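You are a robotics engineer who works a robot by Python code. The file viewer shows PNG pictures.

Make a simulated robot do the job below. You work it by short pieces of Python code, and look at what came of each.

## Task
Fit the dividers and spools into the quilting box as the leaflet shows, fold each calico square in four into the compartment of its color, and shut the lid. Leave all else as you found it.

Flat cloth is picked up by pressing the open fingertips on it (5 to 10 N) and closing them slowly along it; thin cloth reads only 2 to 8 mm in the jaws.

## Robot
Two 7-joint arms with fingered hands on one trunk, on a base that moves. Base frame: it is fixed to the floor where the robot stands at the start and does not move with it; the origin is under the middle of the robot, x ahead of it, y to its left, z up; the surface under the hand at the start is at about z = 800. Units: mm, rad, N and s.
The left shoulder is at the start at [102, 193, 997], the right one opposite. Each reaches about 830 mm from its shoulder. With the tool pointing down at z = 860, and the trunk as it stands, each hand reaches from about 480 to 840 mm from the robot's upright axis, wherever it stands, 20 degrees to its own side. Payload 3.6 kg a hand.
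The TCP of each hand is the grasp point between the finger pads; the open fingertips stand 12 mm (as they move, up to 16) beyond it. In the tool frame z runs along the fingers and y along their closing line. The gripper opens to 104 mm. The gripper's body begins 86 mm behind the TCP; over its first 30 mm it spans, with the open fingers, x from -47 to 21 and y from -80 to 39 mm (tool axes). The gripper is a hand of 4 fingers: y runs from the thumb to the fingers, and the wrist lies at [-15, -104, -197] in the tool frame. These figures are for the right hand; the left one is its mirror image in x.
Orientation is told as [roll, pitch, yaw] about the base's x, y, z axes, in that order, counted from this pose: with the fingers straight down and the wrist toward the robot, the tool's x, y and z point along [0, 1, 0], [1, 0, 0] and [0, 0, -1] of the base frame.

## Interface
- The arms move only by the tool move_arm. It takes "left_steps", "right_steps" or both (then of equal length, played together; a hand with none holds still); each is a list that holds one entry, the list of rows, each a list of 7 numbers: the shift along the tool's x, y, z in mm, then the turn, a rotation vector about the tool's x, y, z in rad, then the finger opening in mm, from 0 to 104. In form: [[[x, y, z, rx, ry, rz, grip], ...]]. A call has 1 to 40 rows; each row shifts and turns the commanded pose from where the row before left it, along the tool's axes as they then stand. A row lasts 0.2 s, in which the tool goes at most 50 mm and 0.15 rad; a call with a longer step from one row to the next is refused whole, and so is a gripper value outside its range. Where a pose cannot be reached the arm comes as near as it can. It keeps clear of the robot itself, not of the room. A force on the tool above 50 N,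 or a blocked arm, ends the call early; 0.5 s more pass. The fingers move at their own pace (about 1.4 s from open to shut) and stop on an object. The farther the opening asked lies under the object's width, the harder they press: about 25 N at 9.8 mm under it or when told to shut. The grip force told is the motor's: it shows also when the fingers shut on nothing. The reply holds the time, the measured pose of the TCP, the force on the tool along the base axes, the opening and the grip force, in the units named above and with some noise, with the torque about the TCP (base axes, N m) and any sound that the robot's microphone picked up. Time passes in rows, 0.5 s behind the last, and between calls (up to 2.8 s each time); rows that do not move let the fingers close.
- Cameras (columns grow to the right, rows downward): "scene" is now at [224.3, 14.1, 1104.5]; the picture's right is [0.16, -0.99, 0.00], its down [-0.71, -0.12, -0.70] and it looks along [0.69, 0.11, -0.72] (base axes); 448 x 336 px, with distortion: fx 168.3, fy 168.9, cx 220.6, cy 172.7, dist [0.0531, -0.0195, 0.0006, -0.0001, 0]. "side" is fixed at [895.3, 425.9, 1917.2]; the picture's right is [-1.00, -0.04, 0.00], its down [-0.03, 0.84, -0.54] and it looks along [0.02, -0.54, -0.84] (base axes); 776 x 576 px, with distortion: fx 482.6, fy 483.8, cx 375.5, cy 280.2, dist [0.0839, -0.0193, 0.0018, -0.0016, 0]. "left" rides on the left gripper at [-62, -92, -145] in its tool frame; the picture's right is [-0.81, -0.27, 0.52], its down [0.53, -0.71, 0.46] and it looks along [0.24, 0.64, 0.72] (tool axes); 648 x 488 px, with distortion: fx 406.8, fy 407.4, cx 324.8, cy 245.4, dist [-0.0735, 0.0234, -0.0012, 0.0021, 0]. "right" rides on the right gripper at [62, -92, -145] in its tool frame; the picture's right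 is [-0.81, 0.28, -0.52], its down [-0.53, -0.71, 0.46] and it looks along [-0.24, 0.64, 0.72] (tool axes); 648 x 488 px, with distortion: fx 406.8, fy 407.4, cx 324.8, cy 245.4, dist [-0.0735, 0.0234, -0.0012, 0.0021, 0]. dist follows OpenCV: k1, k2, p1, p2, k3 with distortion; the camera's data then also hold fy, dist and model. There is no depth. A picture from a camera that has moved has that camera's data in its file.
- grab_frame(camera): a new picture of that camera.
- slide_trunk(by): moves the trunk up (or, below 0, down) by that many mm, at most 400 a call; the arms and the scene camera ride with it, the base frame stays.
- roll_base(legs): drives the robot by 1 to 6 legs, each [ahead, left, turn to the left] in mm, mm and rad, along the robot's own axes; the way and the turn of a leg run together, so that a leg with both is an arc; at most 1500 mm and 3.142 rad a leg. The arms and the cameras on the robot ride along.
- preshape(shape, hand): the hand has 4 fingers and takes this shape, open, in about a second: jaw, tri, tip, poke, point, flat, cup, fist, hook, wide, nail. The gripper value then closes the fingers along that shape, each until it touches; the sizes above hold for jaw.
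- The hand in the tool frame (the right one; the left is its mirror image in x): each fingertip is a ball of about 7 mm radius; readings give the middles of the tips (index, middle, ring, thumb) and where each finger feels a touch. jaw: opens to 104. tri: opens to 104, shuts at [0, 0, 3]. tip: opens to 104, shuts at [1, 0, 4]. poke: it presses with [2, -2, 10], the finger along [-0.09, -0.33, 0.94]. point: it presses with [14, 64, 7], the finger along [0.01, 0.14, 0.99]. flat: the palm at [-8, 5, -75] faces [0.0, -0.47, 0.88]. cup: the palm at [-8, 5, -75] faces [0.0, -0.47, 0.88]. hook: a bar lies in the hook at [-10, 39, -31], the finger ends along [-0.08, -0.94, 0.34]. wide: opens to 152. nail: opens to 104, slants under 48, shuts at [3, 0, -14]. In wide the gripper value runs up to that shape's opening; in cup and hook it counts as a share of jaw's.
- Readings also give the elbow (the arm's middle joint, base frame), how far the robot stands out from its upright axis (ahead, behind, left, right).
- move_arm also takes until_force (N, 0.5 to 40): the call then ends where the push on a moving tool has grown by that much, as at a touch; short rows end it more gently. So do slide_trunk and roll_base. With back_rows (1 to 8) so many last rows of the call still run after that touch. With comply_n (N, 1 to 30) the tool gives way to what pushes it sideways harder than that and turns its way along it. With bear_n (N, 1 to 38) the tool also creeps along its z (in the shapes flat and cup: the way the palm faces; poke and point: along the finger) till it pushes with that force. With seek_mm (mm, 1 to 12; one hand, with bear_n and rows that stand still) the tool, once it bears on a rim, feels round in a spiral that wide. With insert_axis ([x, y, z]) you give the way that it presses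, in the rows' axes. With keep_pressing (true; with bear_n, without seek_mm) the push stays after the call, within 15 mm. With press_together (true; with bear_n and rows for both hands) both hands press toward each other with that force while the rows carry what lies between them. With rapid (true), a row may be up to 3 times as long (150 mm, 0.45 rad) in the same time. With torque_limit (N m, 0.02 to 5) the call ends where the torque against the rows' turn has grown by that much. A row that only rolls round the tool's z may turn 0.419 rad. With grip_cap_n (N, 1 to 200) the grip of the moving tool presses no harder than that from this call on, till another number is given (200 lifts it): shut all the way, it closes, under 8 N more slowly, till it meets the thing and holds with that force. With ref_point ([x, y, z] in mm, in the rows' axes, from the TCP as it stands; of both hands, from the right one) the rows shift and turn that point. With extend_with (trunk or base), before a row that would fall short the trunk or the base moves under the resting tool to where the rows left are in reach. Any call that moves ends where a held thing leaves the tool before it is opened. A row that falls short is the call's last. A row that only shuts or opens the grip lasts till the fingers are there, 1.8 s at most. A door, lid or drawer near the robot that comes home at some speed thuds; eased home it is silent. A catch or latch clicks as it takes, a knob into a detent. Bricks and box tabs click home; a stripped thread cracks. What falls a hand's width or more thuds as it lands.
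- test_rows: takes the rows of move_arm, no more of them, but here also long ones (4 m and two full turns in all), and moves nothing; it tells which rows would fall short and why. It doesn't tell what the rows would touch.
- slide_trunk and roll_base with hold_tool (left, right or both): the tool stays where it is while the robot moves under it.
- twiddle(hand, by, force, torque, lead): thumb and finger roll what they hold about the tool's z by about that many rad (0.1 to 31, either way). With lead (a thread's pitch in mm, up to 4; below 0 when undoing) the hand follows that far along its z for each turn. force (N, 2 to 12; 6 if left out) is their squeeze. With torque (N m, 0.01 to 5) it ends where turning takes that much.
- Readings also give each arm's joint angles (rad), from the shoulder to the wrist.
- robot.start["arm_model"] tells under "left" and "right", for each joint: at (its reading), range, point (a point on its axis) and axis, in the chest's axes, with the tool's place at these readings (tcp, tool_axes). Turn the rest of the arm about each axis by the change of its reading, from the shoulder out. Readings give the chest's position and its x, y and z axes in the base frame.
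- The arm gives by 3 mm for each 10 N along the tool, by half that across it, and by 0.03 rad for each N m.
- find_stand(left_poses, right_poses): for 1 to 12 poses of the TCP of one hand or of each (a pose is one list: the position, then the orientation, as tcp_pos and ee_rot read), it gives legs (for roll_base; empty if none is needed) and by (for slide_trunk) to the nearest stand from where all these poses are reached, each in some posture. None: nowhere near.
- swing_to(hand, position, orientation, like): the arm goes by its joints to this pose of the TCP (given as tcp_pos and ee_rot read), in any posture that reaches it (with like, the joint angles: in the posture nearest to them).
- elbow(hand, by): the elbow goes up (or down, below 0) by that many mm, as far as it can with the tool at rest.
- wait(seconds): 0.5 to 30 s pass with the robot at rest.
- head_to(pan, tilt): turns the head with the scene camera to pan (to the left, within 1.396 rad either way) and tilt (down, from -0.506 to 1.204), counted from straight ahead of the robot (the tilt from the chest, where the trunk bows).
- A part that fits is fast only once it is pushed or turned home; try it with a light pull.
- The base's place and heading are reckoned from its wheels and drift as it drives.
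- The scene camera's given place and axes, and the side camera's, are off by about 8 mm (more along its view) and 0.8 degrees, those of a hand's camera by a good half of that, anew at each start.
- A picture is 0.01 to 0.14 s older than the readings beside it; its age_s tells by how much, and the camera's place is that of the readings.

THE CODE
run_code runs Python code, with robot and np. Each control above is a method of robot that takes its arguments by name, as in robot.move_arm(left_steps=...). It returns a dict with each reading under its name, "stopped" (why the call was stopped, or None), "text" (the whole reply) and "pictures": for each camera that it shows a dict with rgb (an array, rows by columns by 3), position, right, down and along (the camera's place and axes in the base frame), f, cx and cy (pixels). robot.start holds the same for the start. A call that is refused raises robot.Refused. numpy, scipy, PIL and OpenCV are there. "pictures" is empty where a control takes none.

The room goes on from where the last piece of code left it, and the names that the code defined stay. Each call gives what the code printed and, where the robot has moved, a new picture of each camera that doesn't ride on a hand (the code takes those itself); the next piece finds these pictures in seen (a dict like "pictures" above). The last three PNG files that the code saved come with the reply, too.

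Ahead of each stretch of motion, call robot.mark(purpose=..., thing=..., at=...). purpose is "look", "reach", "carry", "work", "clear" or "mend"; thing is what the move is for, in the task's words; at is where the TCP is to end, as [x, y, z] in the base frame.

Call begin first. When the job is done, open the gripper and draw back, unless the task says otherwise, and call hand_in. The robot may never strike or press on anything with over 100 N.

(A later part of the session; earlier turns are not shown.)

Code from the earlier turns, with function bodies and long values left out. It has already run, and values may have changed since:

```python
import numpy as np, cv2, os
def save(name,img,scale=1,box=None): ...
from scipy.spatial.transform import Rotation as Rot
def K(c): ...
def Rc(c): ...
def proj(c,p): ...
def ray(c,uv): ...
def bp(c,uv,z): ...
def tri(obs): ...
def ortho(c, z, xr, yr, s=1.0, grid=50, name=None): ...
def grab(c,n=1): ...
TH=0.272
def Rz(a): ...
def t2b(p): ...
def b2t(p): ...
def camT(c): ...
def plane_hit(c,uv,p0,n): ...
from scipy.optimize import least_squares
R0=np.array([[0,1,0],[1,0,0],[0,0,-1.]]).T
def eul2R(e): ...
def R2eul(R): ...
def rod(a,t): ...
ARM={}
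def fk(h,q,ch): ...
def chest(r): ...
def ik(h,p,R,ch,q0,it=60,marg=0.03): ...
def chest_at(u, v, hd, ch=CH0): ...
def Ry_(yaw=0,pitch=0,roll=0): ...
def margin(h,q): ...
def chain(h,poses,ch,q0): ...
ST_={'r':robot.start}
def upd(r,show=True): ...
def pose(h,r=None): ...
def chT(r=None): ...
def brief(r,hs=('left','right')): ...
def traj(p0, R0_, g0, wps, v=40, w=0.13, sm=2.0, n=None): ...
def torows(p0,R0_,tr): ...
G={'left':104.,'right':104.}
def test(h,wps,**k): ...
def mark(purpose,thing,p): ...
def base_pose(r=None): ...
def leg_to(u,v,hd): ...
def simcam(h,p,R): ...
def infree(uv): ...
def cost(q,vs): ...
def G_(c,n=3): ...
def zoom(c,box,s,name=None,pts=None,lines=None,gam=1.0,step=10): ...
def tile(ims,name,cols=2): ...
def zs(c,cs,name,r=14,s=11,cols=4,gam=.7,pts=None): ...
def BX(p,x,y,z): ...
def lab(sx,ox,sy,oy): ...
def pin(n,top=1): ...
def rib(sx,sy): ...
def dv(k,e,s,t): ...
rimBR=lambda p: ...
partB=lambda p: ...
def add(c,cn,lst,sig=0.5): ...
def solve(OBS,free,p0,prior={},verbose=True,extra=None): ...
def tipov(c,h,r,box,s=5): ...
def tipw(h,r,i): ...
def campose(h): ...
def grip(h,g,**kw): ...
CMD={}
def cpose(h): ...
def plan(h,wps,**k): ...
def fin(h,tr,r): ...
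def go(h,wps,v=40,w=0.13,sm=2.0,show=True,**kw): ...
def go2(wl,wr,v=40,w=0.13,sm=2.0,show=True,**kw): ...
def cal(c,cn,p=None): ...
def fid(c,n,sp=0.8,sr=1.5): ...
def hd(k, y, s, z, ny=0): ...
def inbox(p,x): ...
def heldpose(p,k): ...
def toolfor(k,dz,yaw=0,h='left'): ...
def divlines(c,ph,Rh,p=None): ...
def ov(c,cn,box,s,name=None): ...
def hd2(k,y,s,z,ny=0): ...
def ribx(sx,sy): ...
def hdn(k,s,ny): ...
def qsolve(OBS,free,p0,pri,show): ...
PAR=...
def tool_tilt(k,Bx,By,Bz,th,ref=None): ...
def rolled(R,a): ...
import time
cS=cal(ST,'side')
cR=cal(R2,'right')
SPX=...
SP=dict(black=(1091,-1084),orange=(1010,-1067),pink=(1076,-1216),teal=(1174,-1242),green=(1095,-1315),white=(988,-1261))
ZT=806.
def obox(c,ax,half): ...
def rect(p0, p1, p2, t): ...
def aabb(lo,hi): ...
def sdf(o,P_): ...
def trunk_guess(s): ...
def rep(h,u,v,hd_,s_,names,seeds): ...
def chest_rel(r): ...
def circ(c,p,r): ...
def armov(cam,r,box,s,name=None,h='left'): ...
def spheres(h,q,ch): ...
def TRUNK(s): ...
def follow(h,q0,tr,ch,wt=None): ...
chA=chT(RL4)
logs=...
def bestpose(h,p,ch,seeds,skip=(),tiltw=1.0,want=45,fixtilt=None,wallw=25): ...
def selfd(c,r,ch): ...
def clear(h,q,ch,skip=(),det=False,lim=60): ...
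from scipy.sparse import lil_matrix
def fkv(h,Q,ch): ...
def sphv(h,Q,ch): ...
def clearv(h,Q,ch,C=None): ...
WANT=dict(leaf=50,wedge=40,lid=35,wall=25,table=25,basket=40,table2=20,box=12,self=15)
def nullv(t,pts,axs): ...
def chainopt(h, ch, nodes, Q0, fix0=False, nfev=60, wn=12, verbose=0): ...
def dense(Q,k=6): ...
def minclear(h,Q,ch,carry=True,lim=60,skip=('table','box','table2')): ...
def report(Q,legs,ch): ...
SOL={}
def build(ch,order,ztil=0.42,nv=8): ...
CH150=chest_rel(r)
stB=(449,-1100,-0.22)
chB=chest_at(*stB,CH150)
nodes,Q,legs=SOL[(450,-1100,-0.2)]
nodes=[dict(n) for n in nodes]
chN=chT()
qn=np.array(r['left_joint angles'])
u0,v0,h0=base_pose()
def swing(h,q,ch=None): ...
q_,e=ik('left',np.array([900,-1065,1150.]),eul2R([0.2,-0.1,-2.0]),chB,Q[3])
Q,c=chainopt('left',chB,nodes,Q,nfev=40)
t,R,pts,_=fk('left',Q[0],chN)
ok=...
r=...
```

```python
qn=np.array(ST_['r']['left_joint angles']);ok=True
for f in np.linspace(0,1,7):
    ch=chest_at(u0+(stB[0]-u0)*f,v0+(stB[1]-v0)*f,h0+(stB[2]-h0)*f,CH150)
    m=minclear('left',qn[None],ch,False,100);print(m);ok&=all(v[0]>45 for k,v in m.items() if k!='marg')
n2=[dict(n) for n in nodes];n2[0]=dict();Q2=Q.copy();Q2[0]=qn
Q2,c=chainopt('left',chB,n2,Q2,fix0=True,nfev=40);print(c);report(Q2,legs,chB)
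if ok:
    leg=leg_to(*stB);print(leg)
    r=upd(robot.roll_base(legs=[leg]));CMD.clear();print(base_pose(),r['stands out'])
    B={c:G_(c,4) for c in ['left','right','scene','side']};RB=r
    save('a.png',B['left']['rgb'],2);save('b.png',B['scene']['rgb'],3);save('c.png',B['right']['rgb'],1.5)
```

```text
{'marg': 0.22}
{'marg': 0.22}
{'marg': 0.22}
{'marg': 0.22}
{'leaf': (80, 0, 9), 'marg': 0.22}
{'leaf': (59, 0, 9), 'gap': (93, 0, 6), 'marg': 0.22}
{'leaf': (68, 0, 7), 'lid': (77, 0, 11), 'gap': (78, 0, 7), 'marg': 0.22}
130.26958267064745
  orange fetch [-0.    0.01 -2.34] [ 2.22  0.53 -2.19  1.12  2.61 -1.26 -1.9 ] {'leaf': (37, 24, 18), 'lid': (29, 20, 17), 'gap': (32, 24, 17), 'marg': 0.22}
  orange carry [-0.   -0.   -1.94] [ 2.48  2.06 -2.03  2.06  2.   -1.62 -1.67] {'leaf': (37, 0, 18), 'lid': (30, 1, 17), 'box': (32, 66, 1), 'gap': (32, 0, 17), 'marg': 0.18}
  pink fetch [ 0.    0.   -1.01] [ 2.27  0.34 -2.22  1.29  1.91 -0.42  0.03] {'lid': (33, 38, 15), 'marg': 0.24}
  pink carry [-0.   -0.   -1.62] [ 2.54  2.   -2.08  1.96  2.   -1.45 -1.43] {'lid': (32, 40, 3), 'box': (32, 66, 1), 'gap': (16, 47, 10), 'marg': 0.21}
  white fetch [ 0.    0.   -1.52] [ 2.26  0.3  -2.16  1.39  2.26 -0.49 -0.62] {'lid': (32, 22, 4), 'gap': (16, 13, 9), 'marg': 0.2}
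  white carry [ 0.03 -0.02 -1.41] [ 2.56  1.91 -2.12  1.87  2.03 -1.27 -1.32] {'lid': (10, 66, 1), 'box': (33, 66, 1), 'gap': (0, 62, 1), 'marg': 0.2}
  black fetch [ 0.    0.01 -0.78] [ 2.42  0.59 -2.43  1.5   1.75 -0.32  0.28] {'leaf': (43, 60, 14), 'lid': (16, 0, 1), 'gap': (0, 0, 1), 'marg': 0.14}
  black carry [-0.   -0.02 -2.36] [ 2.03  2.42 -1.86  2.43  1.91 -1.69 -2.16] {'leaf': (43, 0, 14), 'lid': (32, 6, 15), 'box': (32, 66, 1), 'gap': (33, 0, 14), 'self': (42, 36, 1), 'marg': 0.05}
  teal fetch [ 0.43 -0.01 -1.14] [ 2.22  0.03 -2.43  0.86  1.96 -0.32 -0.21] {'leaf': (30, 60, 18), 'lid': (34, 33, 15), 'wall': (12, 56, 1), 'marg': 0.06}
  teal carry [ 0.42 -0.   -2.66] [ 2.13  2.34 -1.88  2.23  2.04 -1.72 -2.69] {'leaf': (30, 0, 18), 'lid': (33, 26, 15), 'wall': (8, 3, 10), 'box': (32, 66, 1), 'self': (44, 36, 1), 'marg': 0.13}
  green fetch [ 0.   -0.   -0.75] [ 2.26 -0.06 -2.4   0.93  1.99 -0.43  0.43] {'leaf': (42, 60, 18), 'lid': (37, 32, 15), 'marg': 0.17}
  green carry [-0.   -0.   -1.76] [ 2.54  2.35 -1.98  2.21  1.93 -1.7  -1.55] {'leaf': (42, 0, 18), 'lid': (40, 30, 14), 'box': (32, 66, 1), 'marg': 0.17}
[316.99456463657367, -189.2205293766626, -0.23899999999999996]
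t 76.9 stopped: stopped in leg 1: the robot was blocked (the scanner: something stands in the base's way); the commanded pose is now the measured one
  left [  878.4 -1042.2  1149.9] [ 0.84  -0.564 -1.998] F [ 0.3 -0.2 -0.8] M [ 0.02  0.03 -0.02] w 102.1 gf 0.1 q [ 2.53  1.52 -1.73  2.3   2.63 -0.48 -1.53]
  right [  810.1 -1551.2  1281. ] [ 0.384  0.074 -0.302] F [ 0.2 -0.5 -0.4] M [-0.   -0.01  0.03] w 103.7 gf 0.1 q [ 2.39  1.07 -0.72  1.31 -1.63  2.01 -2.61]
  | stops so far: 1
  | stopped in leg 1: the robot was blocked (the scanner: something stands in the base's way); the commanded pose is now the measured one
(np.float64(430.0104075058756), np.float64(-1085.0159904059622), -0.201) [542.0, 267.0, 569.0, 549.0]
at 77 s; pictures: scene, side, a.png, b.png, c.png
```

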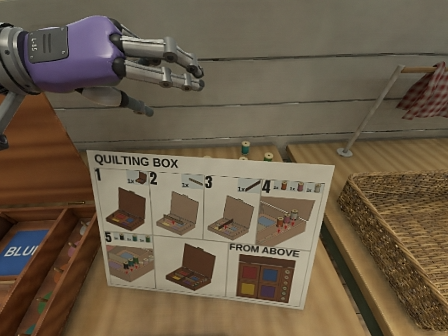

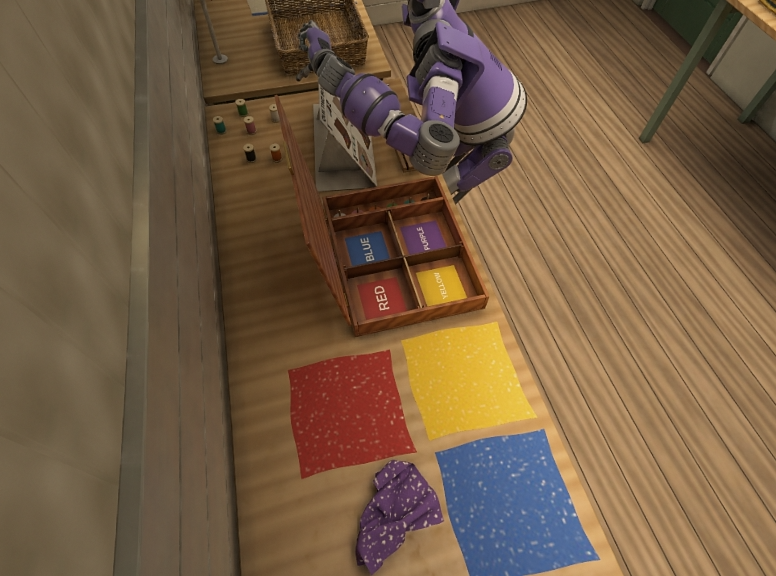

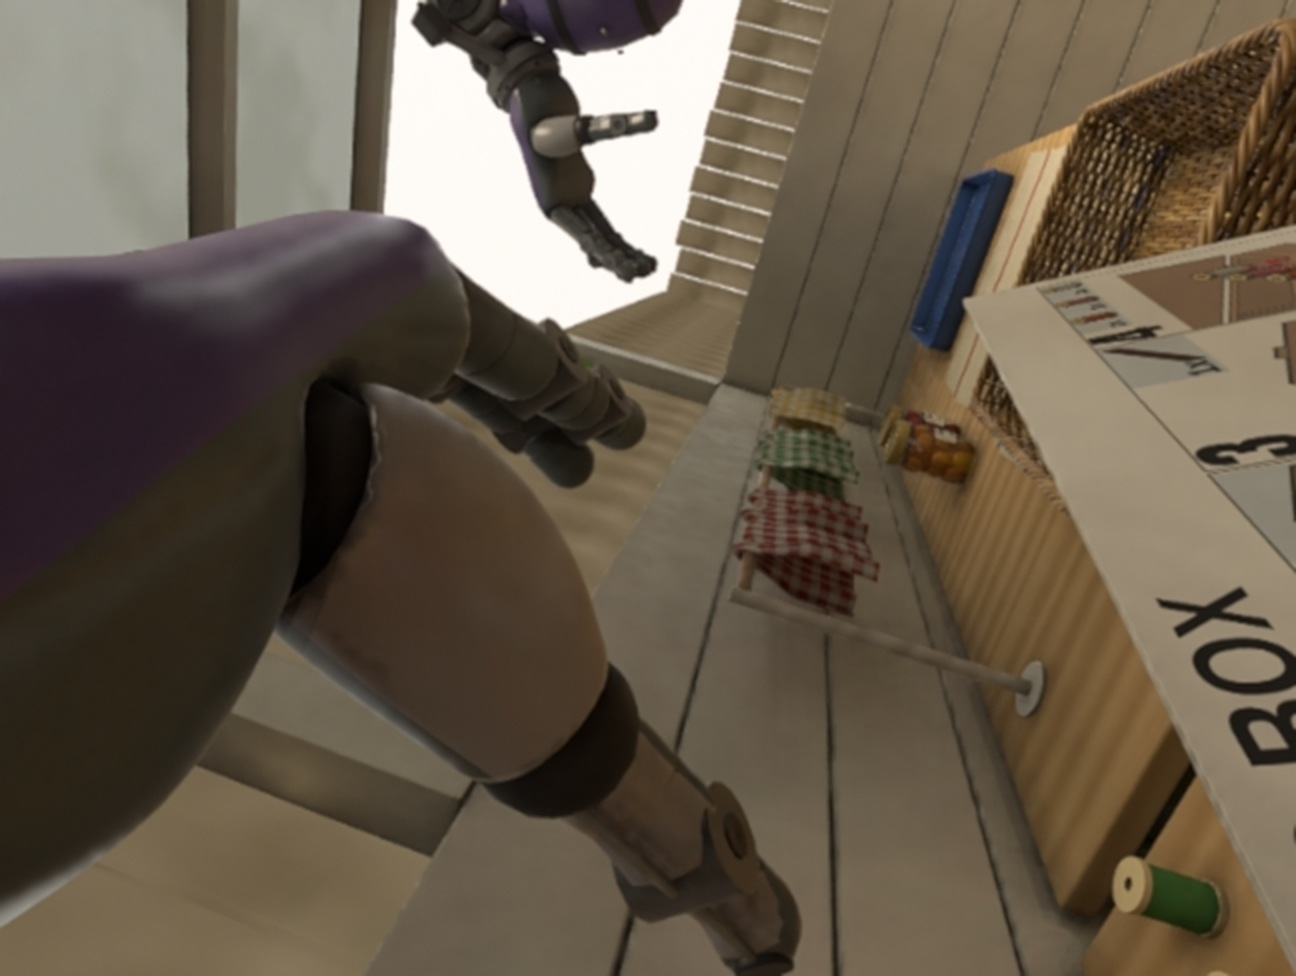

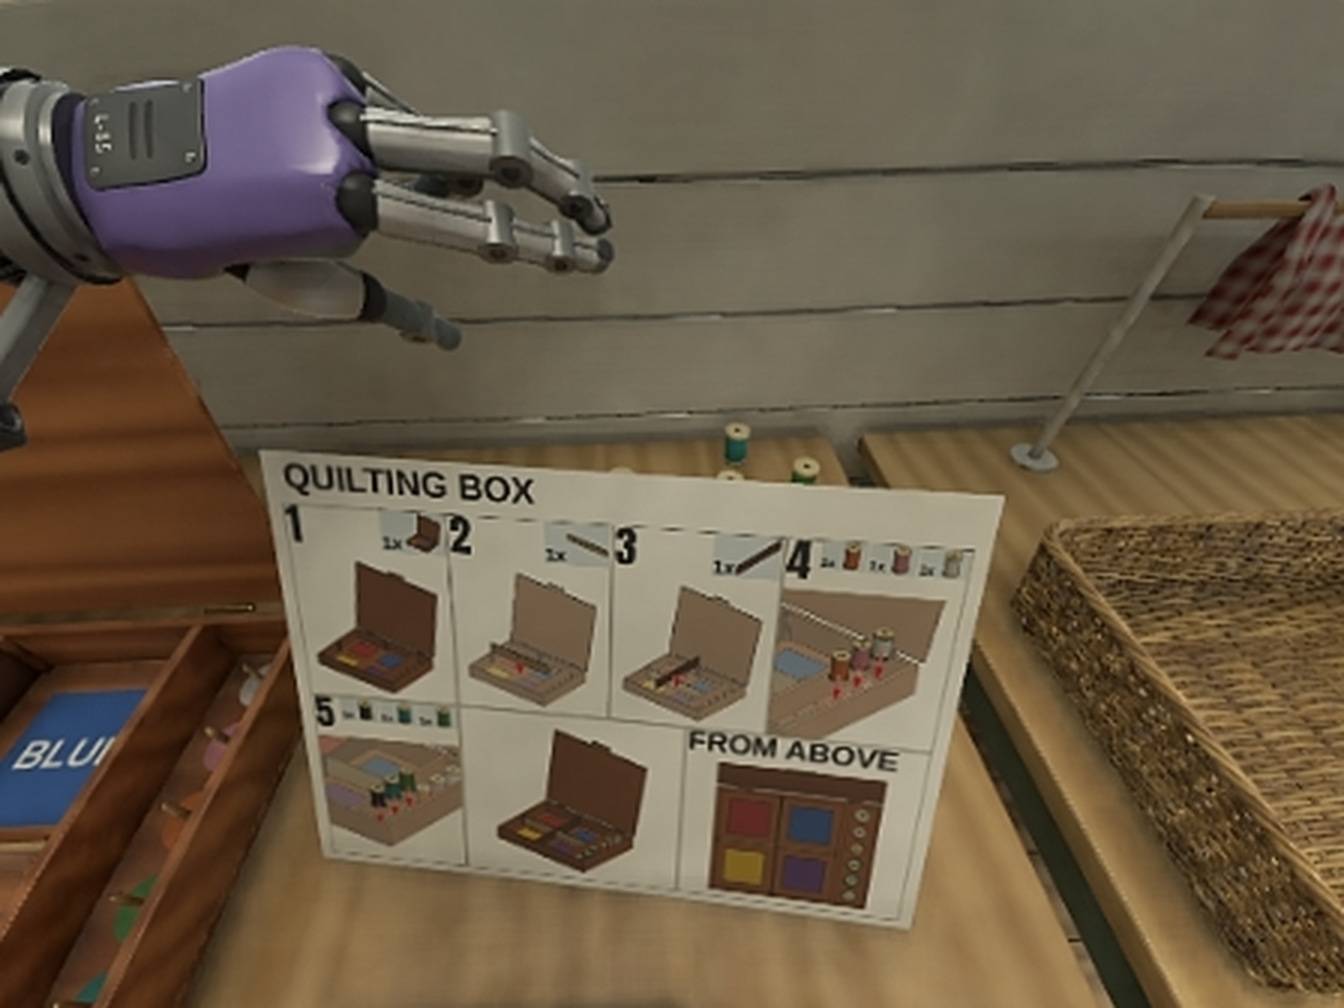

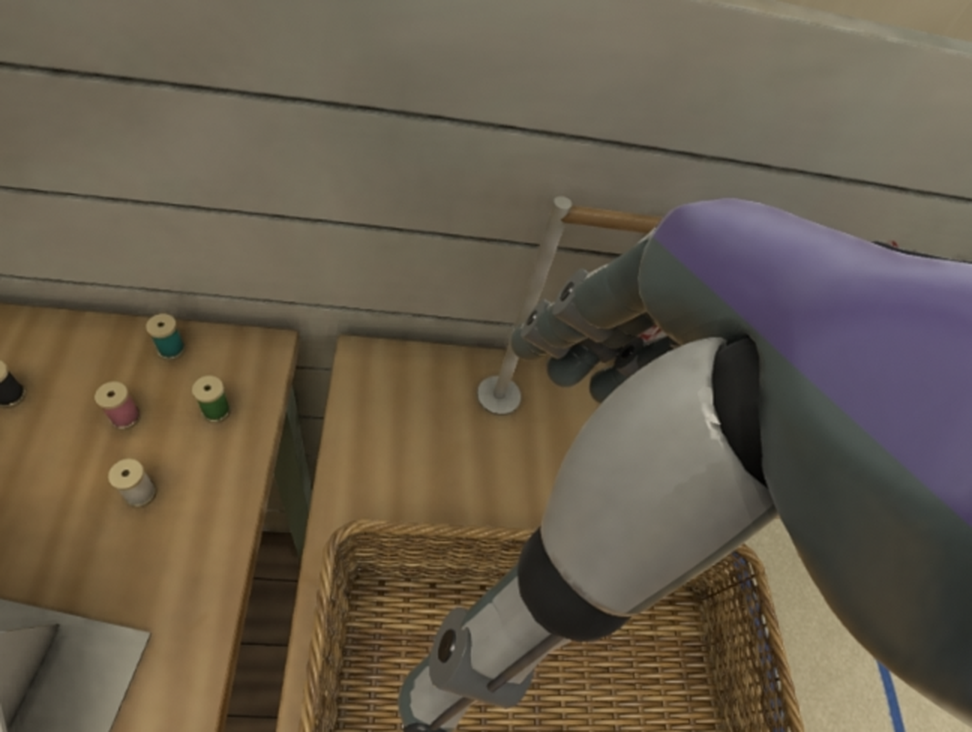

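```python
OFF=np.zeros(3)
def b2p(p): return b2t(p)+OFF
def p2b(p): return t2b(np.array(p,float)-OFF)
def camT(c):
    d=dict(c);d['position']=b2p(c['position'])
    for k in ['right','down','along']: d[k]=b2t(c[k])
    return d
def pose(h,r=None):
    r=r or ST_['r'];return b2p(r[h+'_tcp_pos']),Rz(-TH)@eul2R(r[h+'_ee_rot'])
def chT(r=None):
    c=chest(r or ST_['r']);return (b2p(c[0]),Rz(-TH)@c[1])
def mark(purpose,thing,p): robot.mark(purpose=purpose,thing=thing,at=[float(x) for x in p2b(p)])
def base_pose(r=None):
    x,y,a=(r or ST_['r'])['robot x, y, heading'];p=b2p([x,y,0]);return p[0],p[1],a-TH
def swing(h,q,ch=None):
    t,R,_,_=fk(h,q,ch or chT())
    r=robot.swing_to(hand=h,position=[float(x) for x in p2b(t)],orientation=[float(x) for x in R2eul(Rz(TH)@R)],like=[float(x) for x in q])
    upd(r,False);CMD.pop(h,None);brief(r,(h,));return r
def moved(c,d,c0):
    e=dict(c);R=Rz(d[2]/1000);e['position']=R@(c['position']-c0)+c0+[d[0],d[1],0]
    for k in ['right','down','along']: e[k]=R@c[k]
    return e
def apply_drift(d,c0):
    global TH,OFF
    R=Rz(d[2]/1000);OFF=R@(OFF-c0)+c0+np.array([d[0],d[1],0]);TH=TH-d[2]/1000;CMD.clear()
c0_=np.array([*base_pose()[:2],0])
LFP=dict(TL=(872.9,-889.5,1065.4),BL=(723,-867.4,807.8),BR=(659.4,-1280,808),TR=(809.3,-1302.1,1065.6))
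names=list(SP)
ob=[('scene',LFP['TL'],(86.3,149.7),1),('scene',LFP['TR'],(334.3,165),1),('scene',LFP['BL'],(107.7,285.3),1),('scene',LFP['BR'],(303.3,309.3),1),
('scene',pin('white')(PAR),(81.3,222),.7),('scene',pin('pink')(PAR),(69.3,244),.7),('scene',pin('orange')(PAR),(55.3,268.3),.7),('scene',pin('green')(PAR),(37,298.7),.7),
('scene','teal',(245.3,142.3),.6),('scene','green',(268.3,155),.6),('right','teal',(107,215.7),.7),('right','green',(138,258.3),.7),('right','pink',(73.7,263),.7),('right','white',(83.3,315),.7),
('left',LFP['TR'],(481.2,149.8),3),('left','green',(563.8,441.8),1.2)]
def rr(x):
    d=x[:3];sp={k:np.array([x[4+2*i],x[5+2*i],x[3]]) for i,k in enumerate(names)};o=[]
    for cn,p,uv,s in ob: o+=list((proj(moved(cal(B[cn],cn),d,c0_),sp[p] if isinstance(p,str) else p)[0]-uv)/s)
    for k in names: o+=list((proj(cS,sp[k])[0]-SPX[k])/0.5)
    o+=list((proj(cR,sp['teal'])[0]-(360.7,113.2))/1.)+list((proj(cR,sp['green'])[0]-(394.8,152.7))/1.)
    return np.array(o)
s=least_squares(rr,np.r_[0,0,0,850,np.array([SP[k] for k in names],float).ravel()]);print(s.x.round(1),s.fun.round(1))
apply_drift(s.x[:3],c0_);SP={k:(s.x[4+2*i],s.x[5+2*i]) for i,k in enumerate(names)};ZS=s.x[3]
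print(base_pose(),SP)
chB=chT();qn=np.array(ST_['r']['left_joint angles'])
for k,kind,a,b in legs:
    if kind=='fetch':
        for j,dz in ((b-1,62),(b,0),(b+1,62)): n2[j]['p']=np.array([*SP[k],846.+dz])
Q2[0]=qn;Q2,c=chainopt('left',chB,n2,Q2,fix0=True,nfev=50);print(c);report(Q2,legs,chB)
```

```text
[    2.8    -1.2   -10.3   851.4  1090.7 -1082.6  1010.2 -1065.2  1075.  -1215.6  1173.5 -1240.6  1093.5 -1313.    987.3 -1257.8] [ 0.9  0.9 -1.3  0.1  0.6  0.9  0.   0.1 -0.5 -0.2 -0.7 -1.5 -1.4  0.2  0.4  0.8  0.1  1.4 -0.   0.2  0.6 -0.1  0.7 -0.7 -0.  -0.7  0.2 -0.2  0.3  0.2  0.5 -0.7 -0.
 -0.  -0.  -0.   0.8 -0.3  0.1 -0.2  0.7  0.   0.5  0.5 -0.9 -1.  -0.9 -1.2]
(np.float64(432.8292956781826), np.float64(-1086.2100255474215), np.float64(-0.21133364898699925)) {'black': (np.float64(1090.7359857561194), np.float64(-1082.573894814456)), 'orange': (np.float64(1010.1840818023385), np.float64(-1065.2296392218639)), 'pink': (np.float64(1074.992082016739), np.float64(-1215.6170180349532)), 'teal': (np.float64(1173.5258946277472), np.float64(-1240.6308554029758)), 'green': (np.float64(1093.4700036756317), np.float64(-1313.044218673435)), 'white': (np.float64(987.3311794073611), np.float64(-1257.794370585757))}
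157.94197153970345
  orange fetch [ 0.    0.02 -2.17] [ 2.21  0.49 -2.2   1.07  2.65 -1.19 -1.79] {'leaf': (34, 24, 17), 'lid': (29, 18, 16), 'gap': (28, 24, 17), 'marg': 0.21}
  orange carry [-0.   -0.   -2.04] [ 2.5   1.94 -2.09  2.03  2.02 -1.59 -1.7 ] {'leaf': (34, 0, 17), 'lid': (31, 6, 16), 'box': (32, 66, 1), 'gap': (28, 0, 17), 'marg': 0.19}
  pink fetch [ 0.    0.   -0.95] [ 2.28  0.23 -2.28  1.17  2.04 -0.4   0.  ] {'lid': (33, 35, 14), 'marg': 0.22}
  pink carry [-0.   -0.   -1.72] [ 2.52  1.87 -2.11  1.92  2.06 -1.41 -1.5 ] {'lid': (31, 40, 3), 'box': (32, 66, 1), 'gap': (15, 47, 10), 'marg': 0.21}
  white fetch [-0.    0.01 -1.58] [ 2.26  0.19 -2.22  1.22  2.56 -0.57 -0.93] {'leaf': (41, 60, 15), 'lid': (32, 23, 4), 'gap': (16, 14, 9), 'marg': 0.2}
  white carry [ 0.03 -0.02 -1.41] [ 2.51  1.82 -2.12  1.84  2.07 -1.19 -1.31] {'leaf': (41, 0, 15), 'lid': (10, 66, 1), 'box': (33, 66, 1), 'gap': (0, 63, 1), 'marg': 0.2}
  black fetch [ 0.    0.01 -0.9 ] [ 2.35  0.52 -2.38  1.33  2.2  -0.37 -0.26] {'leaf': (38, 60, 15), 'lid': (16, 0, 1), 'gap': (0, 0, 1), 'marg': 0.18}
  black carry [-0.   -0.01 -2.25] [ 2.16  2.39 -1.89  2.42  1.93 -1.7  -1.99] {'leaf': (38, 0, 15), 'lid': (32, 6, 15), 'box': (32, 66, 1), 'gap': (28, 0, 15), 'marg': 0.06}
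  teal fetch [ 0.45 -0.04 -1.06] [ 2.19 -0.08 -2.54  0.71  2.07 -0.3  -0.17] {'leaf': (16, 60, 18), 'lid': (33, 34, 15), 'wall': (12, 55, 1), 'marg': 0.02}
  teal carry [ 0.42 -0.   -2.52] [ 2.28  2.35 -1.93  2.24  2.04 -1.72 -2.51] {'leaf': (16, 0, 18), 'lid': (33, 26, 15), 'wall': (9, 4, 10), 'box': (32, 66, 1), 'marg': 0.02}
  green fetch [-0.   -0.02 -0.58] [ 2.23 -0.17 -2.46  0.78  1.98 -0.48  0.62] {'leaf': (32, 60, 18), 'marg': 0.1}
  green carry [-0.   -0.   -1.66] [ 2.56  2.31 -2.01  2.22  1.92 -1.61 -1.43] {'leaf': (32, 0, 18), 'box': (32, 66, 1), 'marg': 0.1}
at 77 s; pictures: none, as the robot has not moved
```

```python
from scipy.interpolate import CubicSpline,PchipInterpolator
def jtraj(h,Qs,ch,g0,g1,v=42,w=0.135,jq=0.22,gfrac=0.5,ease=2.0):
    t,R,_,_=fkv(h,Qs,ch);d=np.r_[0,np.cumsum(np.maximum(np.linalg.norm(np.diff(Qs,axis=0),axis=1),1e-3))]
    sp=CubicSpline(d,Qs,bc_type='natural') if len(Qs)>2 else (lambda s:Qs[0]+(Qs[1]-Qs[0])*(s/d[-1])[:,None])
    ss=np.linspace(0,d[-1],400);QQ=sp(ss);t,R,_,_=fkv(h,QQ,ch);Rr=Rot.from_matrix(R)
    dt=np.maximum.reduce([np.linalg.norm(np.diff(t,axis=0),axis=1)/v,(Rr[:-1].inv()*Rr[1:]).magnitude()/w,np.abs(np.diff(QQ,axis=0)).max(1)/jq])
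    T=np.r_[0,np.cumsum(dt)];N=int(np.ceil(T[-1]+ease))
    tau=[np.clip((T[-1]+ease)*k/N-np.linspace(0,ease,15),0,T[-1]).mean() for k in range(1,N+1)]
    Qr=sp(np.interp(tau,T,ss));t,R,_,_=fkv(h,Qr,ch)
    return [(t[i],R[i],g0+(g1-g0)*min(1,(i+1)/(N*gfrac))) for i in range(N)],Qr
def fixends(tr,p0,R0_,pm,Rm,pend=None,Rend=None):
    # blend out the model offset at the start and blend in the exact end
    N=len(tr);o=[];d0=p0-pm;r0=Rot.from_matrix(R0_@Rm.T).as_rotvec()
    d1=np.zeros(3) if pend is None else pend-tr[-1][0];r1=np.zeros(3) if Rend is None else Rot.from_matrix(Rend@tr[-1][1].T).as_rotvec()
    for i,(p,R,g) in enumerate(tr):
        f=(i+1)/N;o.append((p+d0*(1-f)+d1*f,Rot.from_rotvec(r0*(1-f)+r1*f).as_matrix()@R,g))
    return o
def run(h,tr,show=True,**kw):
    p,R=cpose(h);rows=torows(p,R,tr)
    for i in range(0,len(rows),40):
        r=robot.move_arm(**{h+'_steps':[rows[i:i+40]]},**kw);upd(r,False)
        if r['stopped']: break
    fin(h,tr,r)
    if show: brief(r,(h,))
    return r
def qnow(h='left'): return np.array(ST_['r'][h+'_joint angles'])
def prep(Qs,g1,pend=None,Rend=None,carry=False,h='left',**k):
    ch=chT();Qs=Qs.copy();Qs[0]=qnow(h);tr,Qr=jtraj(h,Qs,ch,G[h],g1,**k);pm,Rm=fk(h,Qs[0],ch)[:2]
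    tr=fixends(tr,*cpose(h),pm,Rm,pend,Rend);Qf,e=follow(h,Qs[0],tr,ch)
    print(len(tr),'rows; sim',minclear(h,Qf,ch,carry,50),'err',round(e,1),'end dq',(Qf[-1]-Qr[-1]).round(2))
    print('  ',robot.test_rows(**{h+'_steps':[torows(*cpose(h),tr)[:40]]})['text'].split('\n')[0])
    return tr,Qf
G['left']=102.
k,kind,a,b=legs[0]
tr,Qf=prep(Q2[a:b],50,np.array([*SP[k],908.]))
print([x[0].round(0).tolist() for x in tr])
mark('reach','orange spool',(*SP[k],846))
n=len(tr)*55//100
r=run('left',tr[:n]);print('plan',Qf[n-1].round(2),minclear('left',qnow()[None],chT(),False,90),minclear('left',Qf[n-1][None],chT(),False,90))
```

```text
13 rows; sim {'leaf': (47, 6, 1), 'lid': (25, 12, 16), 'marg': 0.19} err 0.0 end dq [-0.04  0.02  0.08  0.   -0.07 -0.02  0.03]
   every row is in reach
[[886.0, -1053.0, 1149.0], [897.0, -1068.0, 1145.0], [909.0, -1093.0, 1137.0], [918.0, -1121.0, 1122.0], [923.0, -1145.0, 1098.0], [928.0, -1157.0, 1070.0], [934.0, -1159.0, 1043.0], [945.0, -1153.0, 1017.0], [961.0, -1139.0, 992.0], [980.0, -1118.0, 964.0], [997.0, -1093.0, 936.0], [1007.0, -1073.0, 916.0], [1010.0, -1065.0, 908.0]]
t 78.8 stopped: None
  left [  935.7 -1158.3  1043.5] [ 0.549 -0.087 -2.368] F [-0.2  0.3  0.1] M [0.02 0.03 0.01] w 54.3 gf 1.0 q [ 2.38  0.81 -1.73  1.75  2.42 -0.92 -1.62]
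  | left joints allow a turn about the tool's z of: [2.269, -1.047]
  | stops so far: 1
plan [ 2.49  0.79 -1.88  1.76  2.53 -0.86 -1.7 ] {'leaf': (48, 0, 1), 'wedge': (85, 0, 0), 'lid': (35, 0, 15), 'gap': (78, 0, 14), 'marg': 0.44} {'leaf': (46, 0, 1), 'wedge': (83, 0, 0), 'lid': (40, 0, 15), 'gap': (86, 0, 14), 'marg': 0.33}
at 79 s; pictures: scene, side
```

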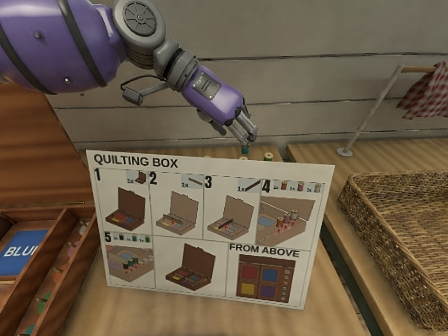

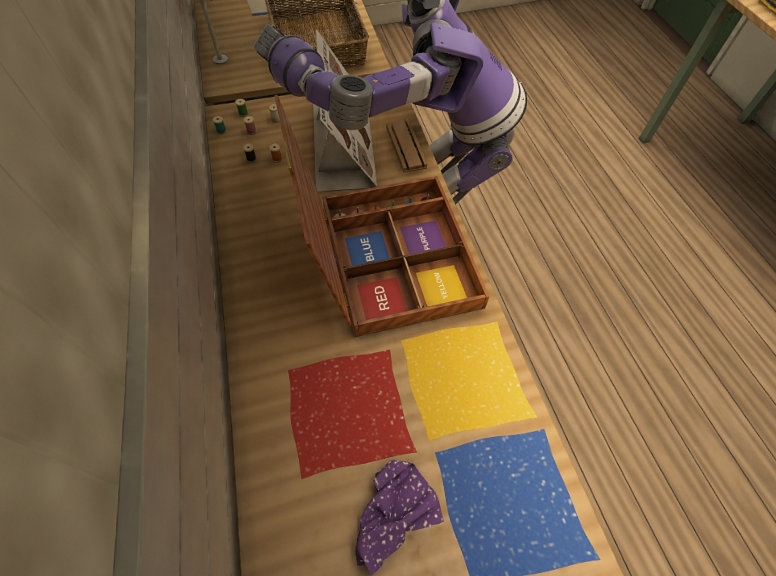

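```python
def follow(h,q0,tr,ch,prm=None):
    k,mg,pw,c,ww=FP if prm is None else prm
    m=ARM[h];q=np.array(q0,float);out=[];p0,R0_=fk(h,q,ch)[:2];err=0;mid=(m['lo']+m['hi'])/2;hf=(m['hi']-m['lo'])/2
    for p,R,g in tr:
        rv=Rot.from_matrix(R@R0_.T).as_rotvec()
        for f in (0.5,1,1):
            pp=p0+(p-p0)*f;RR=Rot.from_rotvec(rv*f).as_matrix()@R0_
            t,Rr,pts,axs=fk(h,q,ch)
            e=np.r_[(pp-t)/300,Rot.from_matrix(RR@Rr.T).as_rotvec()];J=np.r_[np.cross(axs,t-pts).T/300,axs.T];w=np.r_[1,1,1,1,ww,ww,ww].astype(float)
            x=(q-mid)/hf;pull=-k*np.sign(x)*np.maximum(0,1-(hf-np.abs(q-mid))/mg)**pw-c*x
            for _ in range(3):
                Jw=J*w;Ji=Jw.T@np.linalg.inv(Jw@J.T+1e-4*np.eye(6));z=pull*(w>0)
                dq=Ji@e+z-Ji@(J@z)
                bad=((q+dq<m['lo'])|(q+dq>m['hi']))&(w>0)
                if not bad.any(): break
                w[bad]=0
            q=np.clip(q+dq,m['lo'],m['hi'])
        p0,R0_=p,R;out.append(q.copy());err=max(err,np.linalg.norm(fk(h,q,ch)[0]-p))
    return np.array(out),err
LOG=[]
for q0,w_,q1 in logs:
    t,R=fk('left',q0,chA)[:2];LOG.append((np.array(q0),traj(t,R,0,w_),np.array(q1),chA))
LOG.append((np.array(RB['left_joint angles']),tr[:n],qnow(),chT()))
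def nres(prm):
    o=[]
    for q0,tr_,q1,ch in LOG:
        qs,_=follow('left',q0,tr_,ch,prm);t,R,pts,axs=fkv('left',q1[None],ch);nv=nullv(t,pts,axs)[0];nv*=np.sign(nv[2]);o.append(nv@(qs[-1]-q1))
    return np.array(o)
print(nres([0,1,1,0,1]))
for mg in (0.4,0.6,0.9):
    for pw in (1,2):
        s=least_squares(lambda x:nres([x[0],mg,pw,x[1],x[2]]),[0.02,0,1],diff_step=1e-2,max_nfev=15);print(mg,pw,s.x,s.fun)
```

```text
[ 0.367  0.245  0.07  -0.04   0.1   -0.055 -0.23 ]
0.4 1 [0.108 0.001 1.163] [-0.005  0.037  0.041 -0.03   0.003 -0.029 -0.016]
0.4 2 [0.21  0.002 1.604] [-0.02   0.05   0.046 -0.031 -0.008 -0.006 -0.039]
0.6 1 [ 0.063 -0.001  0.725] [ 0.066 -0.018  0.096 -0.012  0.033 -0.15   0.028]
0.6 2 [0.103 0.    0.983] [ 0.006  0.029  0.077 -0.032  0.02  -0.081 -0.017]
0.9 1 [ 0.074 -0.012  0.86 ] [ 0.12  -0.068 -0.013  0.028 -0.02  -0.12   0.114]
0.9 2 [ 0.072 -0.003  0.727] [ 0.051 -0.03   0.046  0.007  0.024 -0.13   0.036]
at 79 s; pictures: none, as the robot has not moved
```

```python
FP=[0.11,0.4,1,0,1]
def chainopt(h,ch,nodes,Q0,fix0=False,nfev=60,wn=12):
    m=ARM[h];N=len(nodes);q0=Q0[0].copy();mid=(m['lo']+m['hi'])/2;hf=(m['hi']-m['lo'])/2
    carry=np.array([n.get('carry',False) for n in nodes]);near=np.array([n.get('near',False) for n in nodes])
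    def cost_c(C,carry,near):
        d=clearv(h,None,ch,C);o=[]
        for k,v in d.items():
            x=np.maximum(WANT[k]-v,0)/12;x[~carry,10]=0
            if k in('table','box','table2'): x[np.ix_(near,[0,5,9,10])]=0
            if k in('lid','wall','gap'): x[np.ix_(near,[0,1,2,5,9,10])]*=0.4
            o.append(np.sqrt((x**2).sum(1)+1e-9))
        return np.stack(o,1)
    def res(x):
        Q=x.reshape(N,7);C,t,R,pts,axs=sphv(h,Q,ch);Rr=Rot.from_matrix(R@R0.T);E=Rr.as_euler('xyz')
        Qm=(Q[1:]+Q[:-1])/2;Cm,tm,Rm,pm,am=sphv(h,Qm,ch);dq=np.diff(Q,axis=0)
        dR=(Rr[1:]*Rr[:-1].inv()).as_rotvec();dt=np.diff(t,axis=0)
        a=np.zeros((N,9))
        for i,n in enumerate(nodes):
            if 'p' in n: a[i,:3]=(t[i]-n['p'])/1.5
            if n.get('tilt') is not None: a[i,3:5]=(E[i,:2]-n['tilt'])*n.get('tw',60)
            elif 'p' not in n: a[i,3:5]=E[i,:2]*n.get('tw',0.5)
            if 'yaw' in n: a[i,5]=((E[i,2]-n['yaw']+np.pi)%(2*np.pi)-np.pi)*n.get('yw',30)
            if n.get('same'): a[i,6:9]=dR[i-1]*60
        mg=np.maximum(0.22-np.minimum(Q-m['lo'],m['hi']-Q),0)*8
        nodeR=np.c_[a,mg,np.maximum(0.5-Q[:,3],0)*8,cost_c(C,carry,near)]
        rows=np.sqrt((dt**2).sum(1)/42**2+(dR**2).sum(1)/0.16**2+1e-6)+1.5*(near[1:]&near[:-1])+0.7*(near[1:]^near[:-1])
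        pull=-FP[0]*np.sign(Qm-mid)*np.maximum(0,1-(hf-np.abs(Qm-mid))/FP[1])*3*rows[:,None]
        edge=np.c_[dq*1.2,dt/130,(nullv(tm,pm,am)*(dq-pull)).sum(1)*wn,cost_c(Cm,carry[1:]&carry[:-1],near[1:]|near[:-1])]
        res.sh=(nodeR.shape[1],edge.shape[1])
        return np.r_[nodeR.ravel(),edge.ravel(),(Q[0]-q0)*(100 if fix0 else 0)]
    r0_=res(Q0.ravel());a,b=res.sh;S=lil_matrix((len(r0_),N*7),dtype=int)
    for i in range(N): S[i*a:(i+1)*a,max(i-1,0)*7:(i+1)*7]=1
    for i in range(N-1): S[N*a+i*b:N*a+(i+1)*b,i*7:(i+2)*7]=1
    S[-7:,:7]=1
    x=Q0.ravel().copy();lam=1.;r=r0_
    import scipy.sparse as sp,scipy.sparse.linalg as spl
    Sc=S.tocoo()
    for it in range(nfev):
        D=np.stack([(res(x+1e-5*((np.arange(N*7)%14)==g))-r)/1e-5 for g in range(14)],1)
        J=sp.csc_matrix((D[Sc.row,Sc.col%14],(Sc.row,Sc.col)),shape=S.shape);Hh=J.T@J;g=J.T@r
        for _ in range(8):
            dx=-spl.spsolve(Hh+lam*sp.identity(N*7,format='csc'),g);r2=res(x+dx)
            if r2@r2<r@r: break
            lam*=4
        else: break
        imp=r@r-r2@r2;x+=dx;r=r2;lam=max(lam/4,1e-3)
        if imp<1e-3: break
    return x.reshape(N,7),r@r
Q3=Q2.copy();Q3[0]=qnow();Q3[:4]=np.linspace(Q3[0],Q3[3],4)
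t0=time.time();Q3,c=chainopt('left',chT(),n2,Q3,fix0=True,nfev=80);print(c,time.time()-t0);report(Q3,legs,chT())
```

```text
167.34412343986614 8.82327127456665
  orange fetch [ 0.    0.04 -2.2 ] [ 2.17  0.51 -2.08  1.07  2.52 -1.22 -1.75] {'leaf': (28, 24, 17), 'lid': (28, 18, 16), 'gap': (20, 24, 17), 'marg': 0.3}
  orange carry [-0.   -0.   -1.95] [ 2.3   1.93 -1.95  2.05  2.07 -1.49 -1.68] {'leaf': (28, 0, 17), 'lid': (27, 6, 16), 'box': (32, 66, 1), 'gap': (20, 0, 17), 'marg': 0.21}
  pink fetch [ 0.    0.   -0.94] [ 2.27  0.23 -2.27  1.18  1.99 -0.41  0.07] {'lid': (33, 37, 15), 'marg': 0.22}
  pink carry [-0.   -0.   -1.77] [ 2.36  1.82 -2.    1.91  2.1  -1.38 -1.56] {'lid': (32, 41, 3), 'box': (32, 66, 1), 'gap': (15, 49, 10), 'marg': 0.22}
  white fetch [-0.    0.01 -1.51] [ 2.26  0.21 -2.2   1.26  2.42 -0.52 -0.74] {'leaf': (37, 60, 15), 'lid': (32, 34, 14), 'gap': (16, 13, 9), 'marg': 0.24}
  white carry [ 0.02 -0.01 -1.37] [ 2.32  1.8  -1.97  1.87  2.09 -1.13 -1.27] {'leaf': (37, 0, 15), 'lid': (8, 66, 1), 'box': (33, 66, 1), 'gap': (-1, 63, 1), 'marg': 0.25}
  black fetch [ 0.01  0.02 -0.91] [ 2.34  0.53 -2.35  1.33  2.13 -0.4  -0.22] {'leaf': (37, 60, 15), 'lid': (14, 0, 1), 'gap': (0, 0, 1), 'marg': 0.14}
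  black carry [-0.   -0.01 -2.21] [ 2.01  2.37 -1.84  2.42  1.97 -1.58 -2.02] {'leaf': (37, 0, 15), 'lid': (28, 6, 15), 'box': (32, 66, 1), 'gap': (26, 0, 15), 'marg': 0.05}
  teal fetch [ 0.46 -0.05 -1.1 ] [ 2.18 -0.06 -2.51  0.73  2.06 -0.28 -0.22] {'leaf': (15, 60, 18), 'lid': (32, 35, 15), 'wall': (14, 55, 1), 'gap': (44, 43, 15), 'marg': -0.01}
  teal carry [ 0.42 -0.   -2.49] [ 2.14  2.33 -1.88  2.25  2.09 -1.61 -2.55] {'leaf': (15, 0, 18), 'lid': (34, 25, 15), 'wall': (9, 6, 10), 'box': (32, 66, 1), 'marg': 0.06}
  green fetch [ 0.   -0.03 -0.62] [ 2.21 -0.14 -2.38  0.8   1.87 -0.49  0.61] {'leaf': (27, 60, 18), 'marg': 0.09}
  green carry [-0.    0.   -1.59] [ 2.38  2.28 -1.94  2.24  1.97 -1.46 -1.43] {'leaf': (27, 0, 18), 'box': (32, 66, 1), 'marg': 0.19}
at 79 s; pictures: none, as the robot has not moved
```

```python
k,kind,a,b=legs[0]
Rg=eul2R([0,0.02,R2eul(fk('left',Q3[b],chT())[1])[2]])
tr,Qf=prep(Q3[a:b],48,np.array([*SP[k],908.]),Rg)
Qd,_=follow('left',Qf[-1],traj(tr[-1][0],Rg,48,[((*SP[k],846),None,None)],v=25),chT());m=minclear('left',Qd,chT(),False,60);print(m)
if min(m.get('leaf',(99,))[0],m.get('lid',(99,))[0])>15:
    r=run('left',tr);print('plan',Qf[-1].round(2),minclear('left',qnow()[None],chT(),False,90))
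    H1=G_('left',3);c=cal(H1,'left')
    def spl(c,xy,z0=ZT,z1=None,r=16.5):
        z1=z1 or ZS
        return [proj(c,[(xy[0]+r*np.cos(t),xy[1]+r*np.sin(t),z) for t in np.linspace(0,6.29,40)]) for z in (z0,z1)]
    zoom(H1,(0,0,648,488),2,'a.png',lines=spl(c,SP[k]),gam=.7,step=50)
```

```text
10 rows; sim {'leaf': (48, 0, 1), 'lid': (22, 9, 16), 'gap': (44, 9, 17), 'marg': 0.41} err 0.0 end dq [-0.06  0.03  0.13 -0.   -0.11 -0.04  0.05]
   every row is in reach
{'leaf': (18, 4, 17), 'lid': (22, 0, 16), 'gap': (6, 4, 17), 'marg': 0.41}
t 81.1 stopped: None
  left [ 1010.  -1064.    909.1] [-0.005  0.019 -2.202] F [-1.1  0.2 -0.5] M [-0.04  0.01  0.  ] w 49.1 gf 0.1 q [ 2.22  0.56 -1.94  1.09  2.45 -1.36 -1.64]
  | left joints allow a turn about the tool's z of: [1.396, -1.222]
  | stops so far: 1
plan [ 2.23  0.56 -1.95  1.1   2.45 -1.35 -1.64] {'leaf': (52, 0, 17), 'lid': (22, 0, 16), 'wall': (81, 0, 11), 'gap': (43, 0, 17), 'marg': 0.42}
at 81 s; pictures: scene, side, a.png
```

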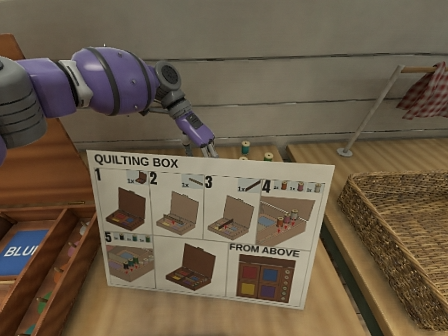

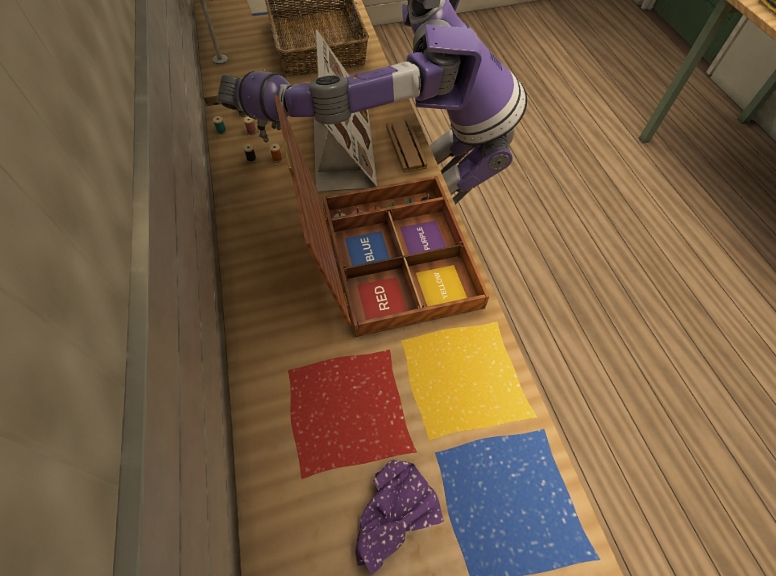

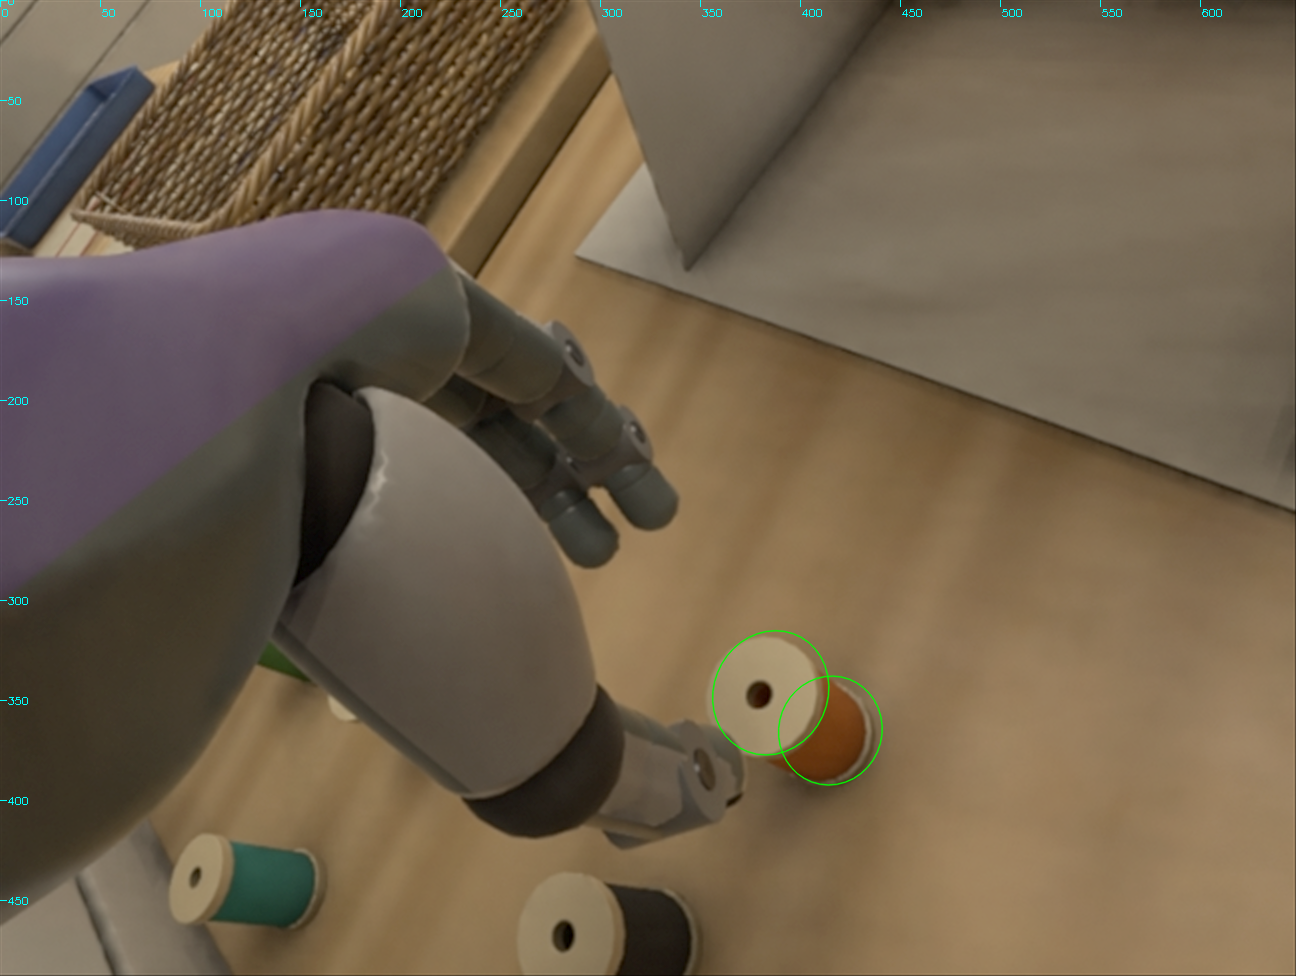

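```python
print(bp(c,[(379.3,347),(97.5,438.7),(281.5,468)],ZS),SP['orange'],SP['teal'],SP['black'])
cRB=moved(cal(B['right'],'right'),s.x[:3] if len(s.x)>10 else [2.8,-1.2,-10.3],c0_)
print(tri([(c,(97.5,438.7)),(cRB,(107,215.7))]),tri([(c,(379.3,347)),(cS,SPX['orange'])]),tri([(c,(281.5,468)),(cS,SPX['black'])]))
g=bp(c,[(379.3,347)],ZS)[0];g[2]=846.4
go('left',[((g[0],g[1],880),None,None),(g,None,None)],v=25)
print(minclear('left',qnow()[None],chT(),False,90))
r=grip('left',16)
H2=G_('left',3);RH2=r;zoom(H2,(220,200,460,420),5,'a.png',gam=.7)
```

```text
[[ 1012.174 -1067.244   851.446]
 [ 1175.791 -1241.264   851.446]
 [ 1093.019 -1085.145   851.446]] (np.float64(1010.1840818023385), np.float64(-1065.2296392218639)) (np.float64(1173.5258946277472), np.float64(-1240.6308554029758)) (np.float64(1090.7359857561194), np.float64(-1082.573894814456))
(array([ 1174.172, -1239.813,   851.884]), array([1., 1.])) (array([ 1011.192, -1069.357,   847.765]), array([0.9, 0.9])) (array([ 1091.907, -1084.513,   850.945]), array([1.3, 1.3]))
t 82.4 stopped: None
  left [ 1011.9 -1065.9   847. ] [-0.005  0.021 -2.203] F [-0.1  1.  -0.2] M [-0.01  0.01  0.02] w 49.1 gf 0.0 q [ 2.1   0.52 -1.94  1.02  2.43 -1.29 -1.72]
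  | left joints allow a turn about the tool's z of: [1.396, -1.047]
  | stops so far: 1
{'leaf': (15, 0, 17), 'wedge': (70, 0, 18), 'lid': (30, 0, 17), 'wall': (80, 0, 11), 'table': (69, 0, 1), 'gap': (5, 0, 17), 'marg': 0.43}
t 83.7 stopped: None
  left [ 1011.6 -1066.2   847. ] [-0.003  0.021 -2.203] F [-0.4 -0.8  0.1] M [-0.02 -0.   -0.02] w 24.9 gf 24.6 q [ 2.1   0.52 -1.94  1.02  2.43 -1.29 -1.72]
  | left_touch: [[-7.8, 15.3, 3.0], [5.8, 15.6, 3.7], -, [0.6, -13.8, 1.6]]
  | left joints allow a turn about the tool's z of: [1.396, -1.047]
  | stops so far: 1
  tips [[-10.3, 19.0, 3.9], [8.3, 18.8, 3.1], [24.5, -6.7, -60.7], [0.5, -19.5, 1.7]]
at 84 s; pictures: scene, side, a.png
```

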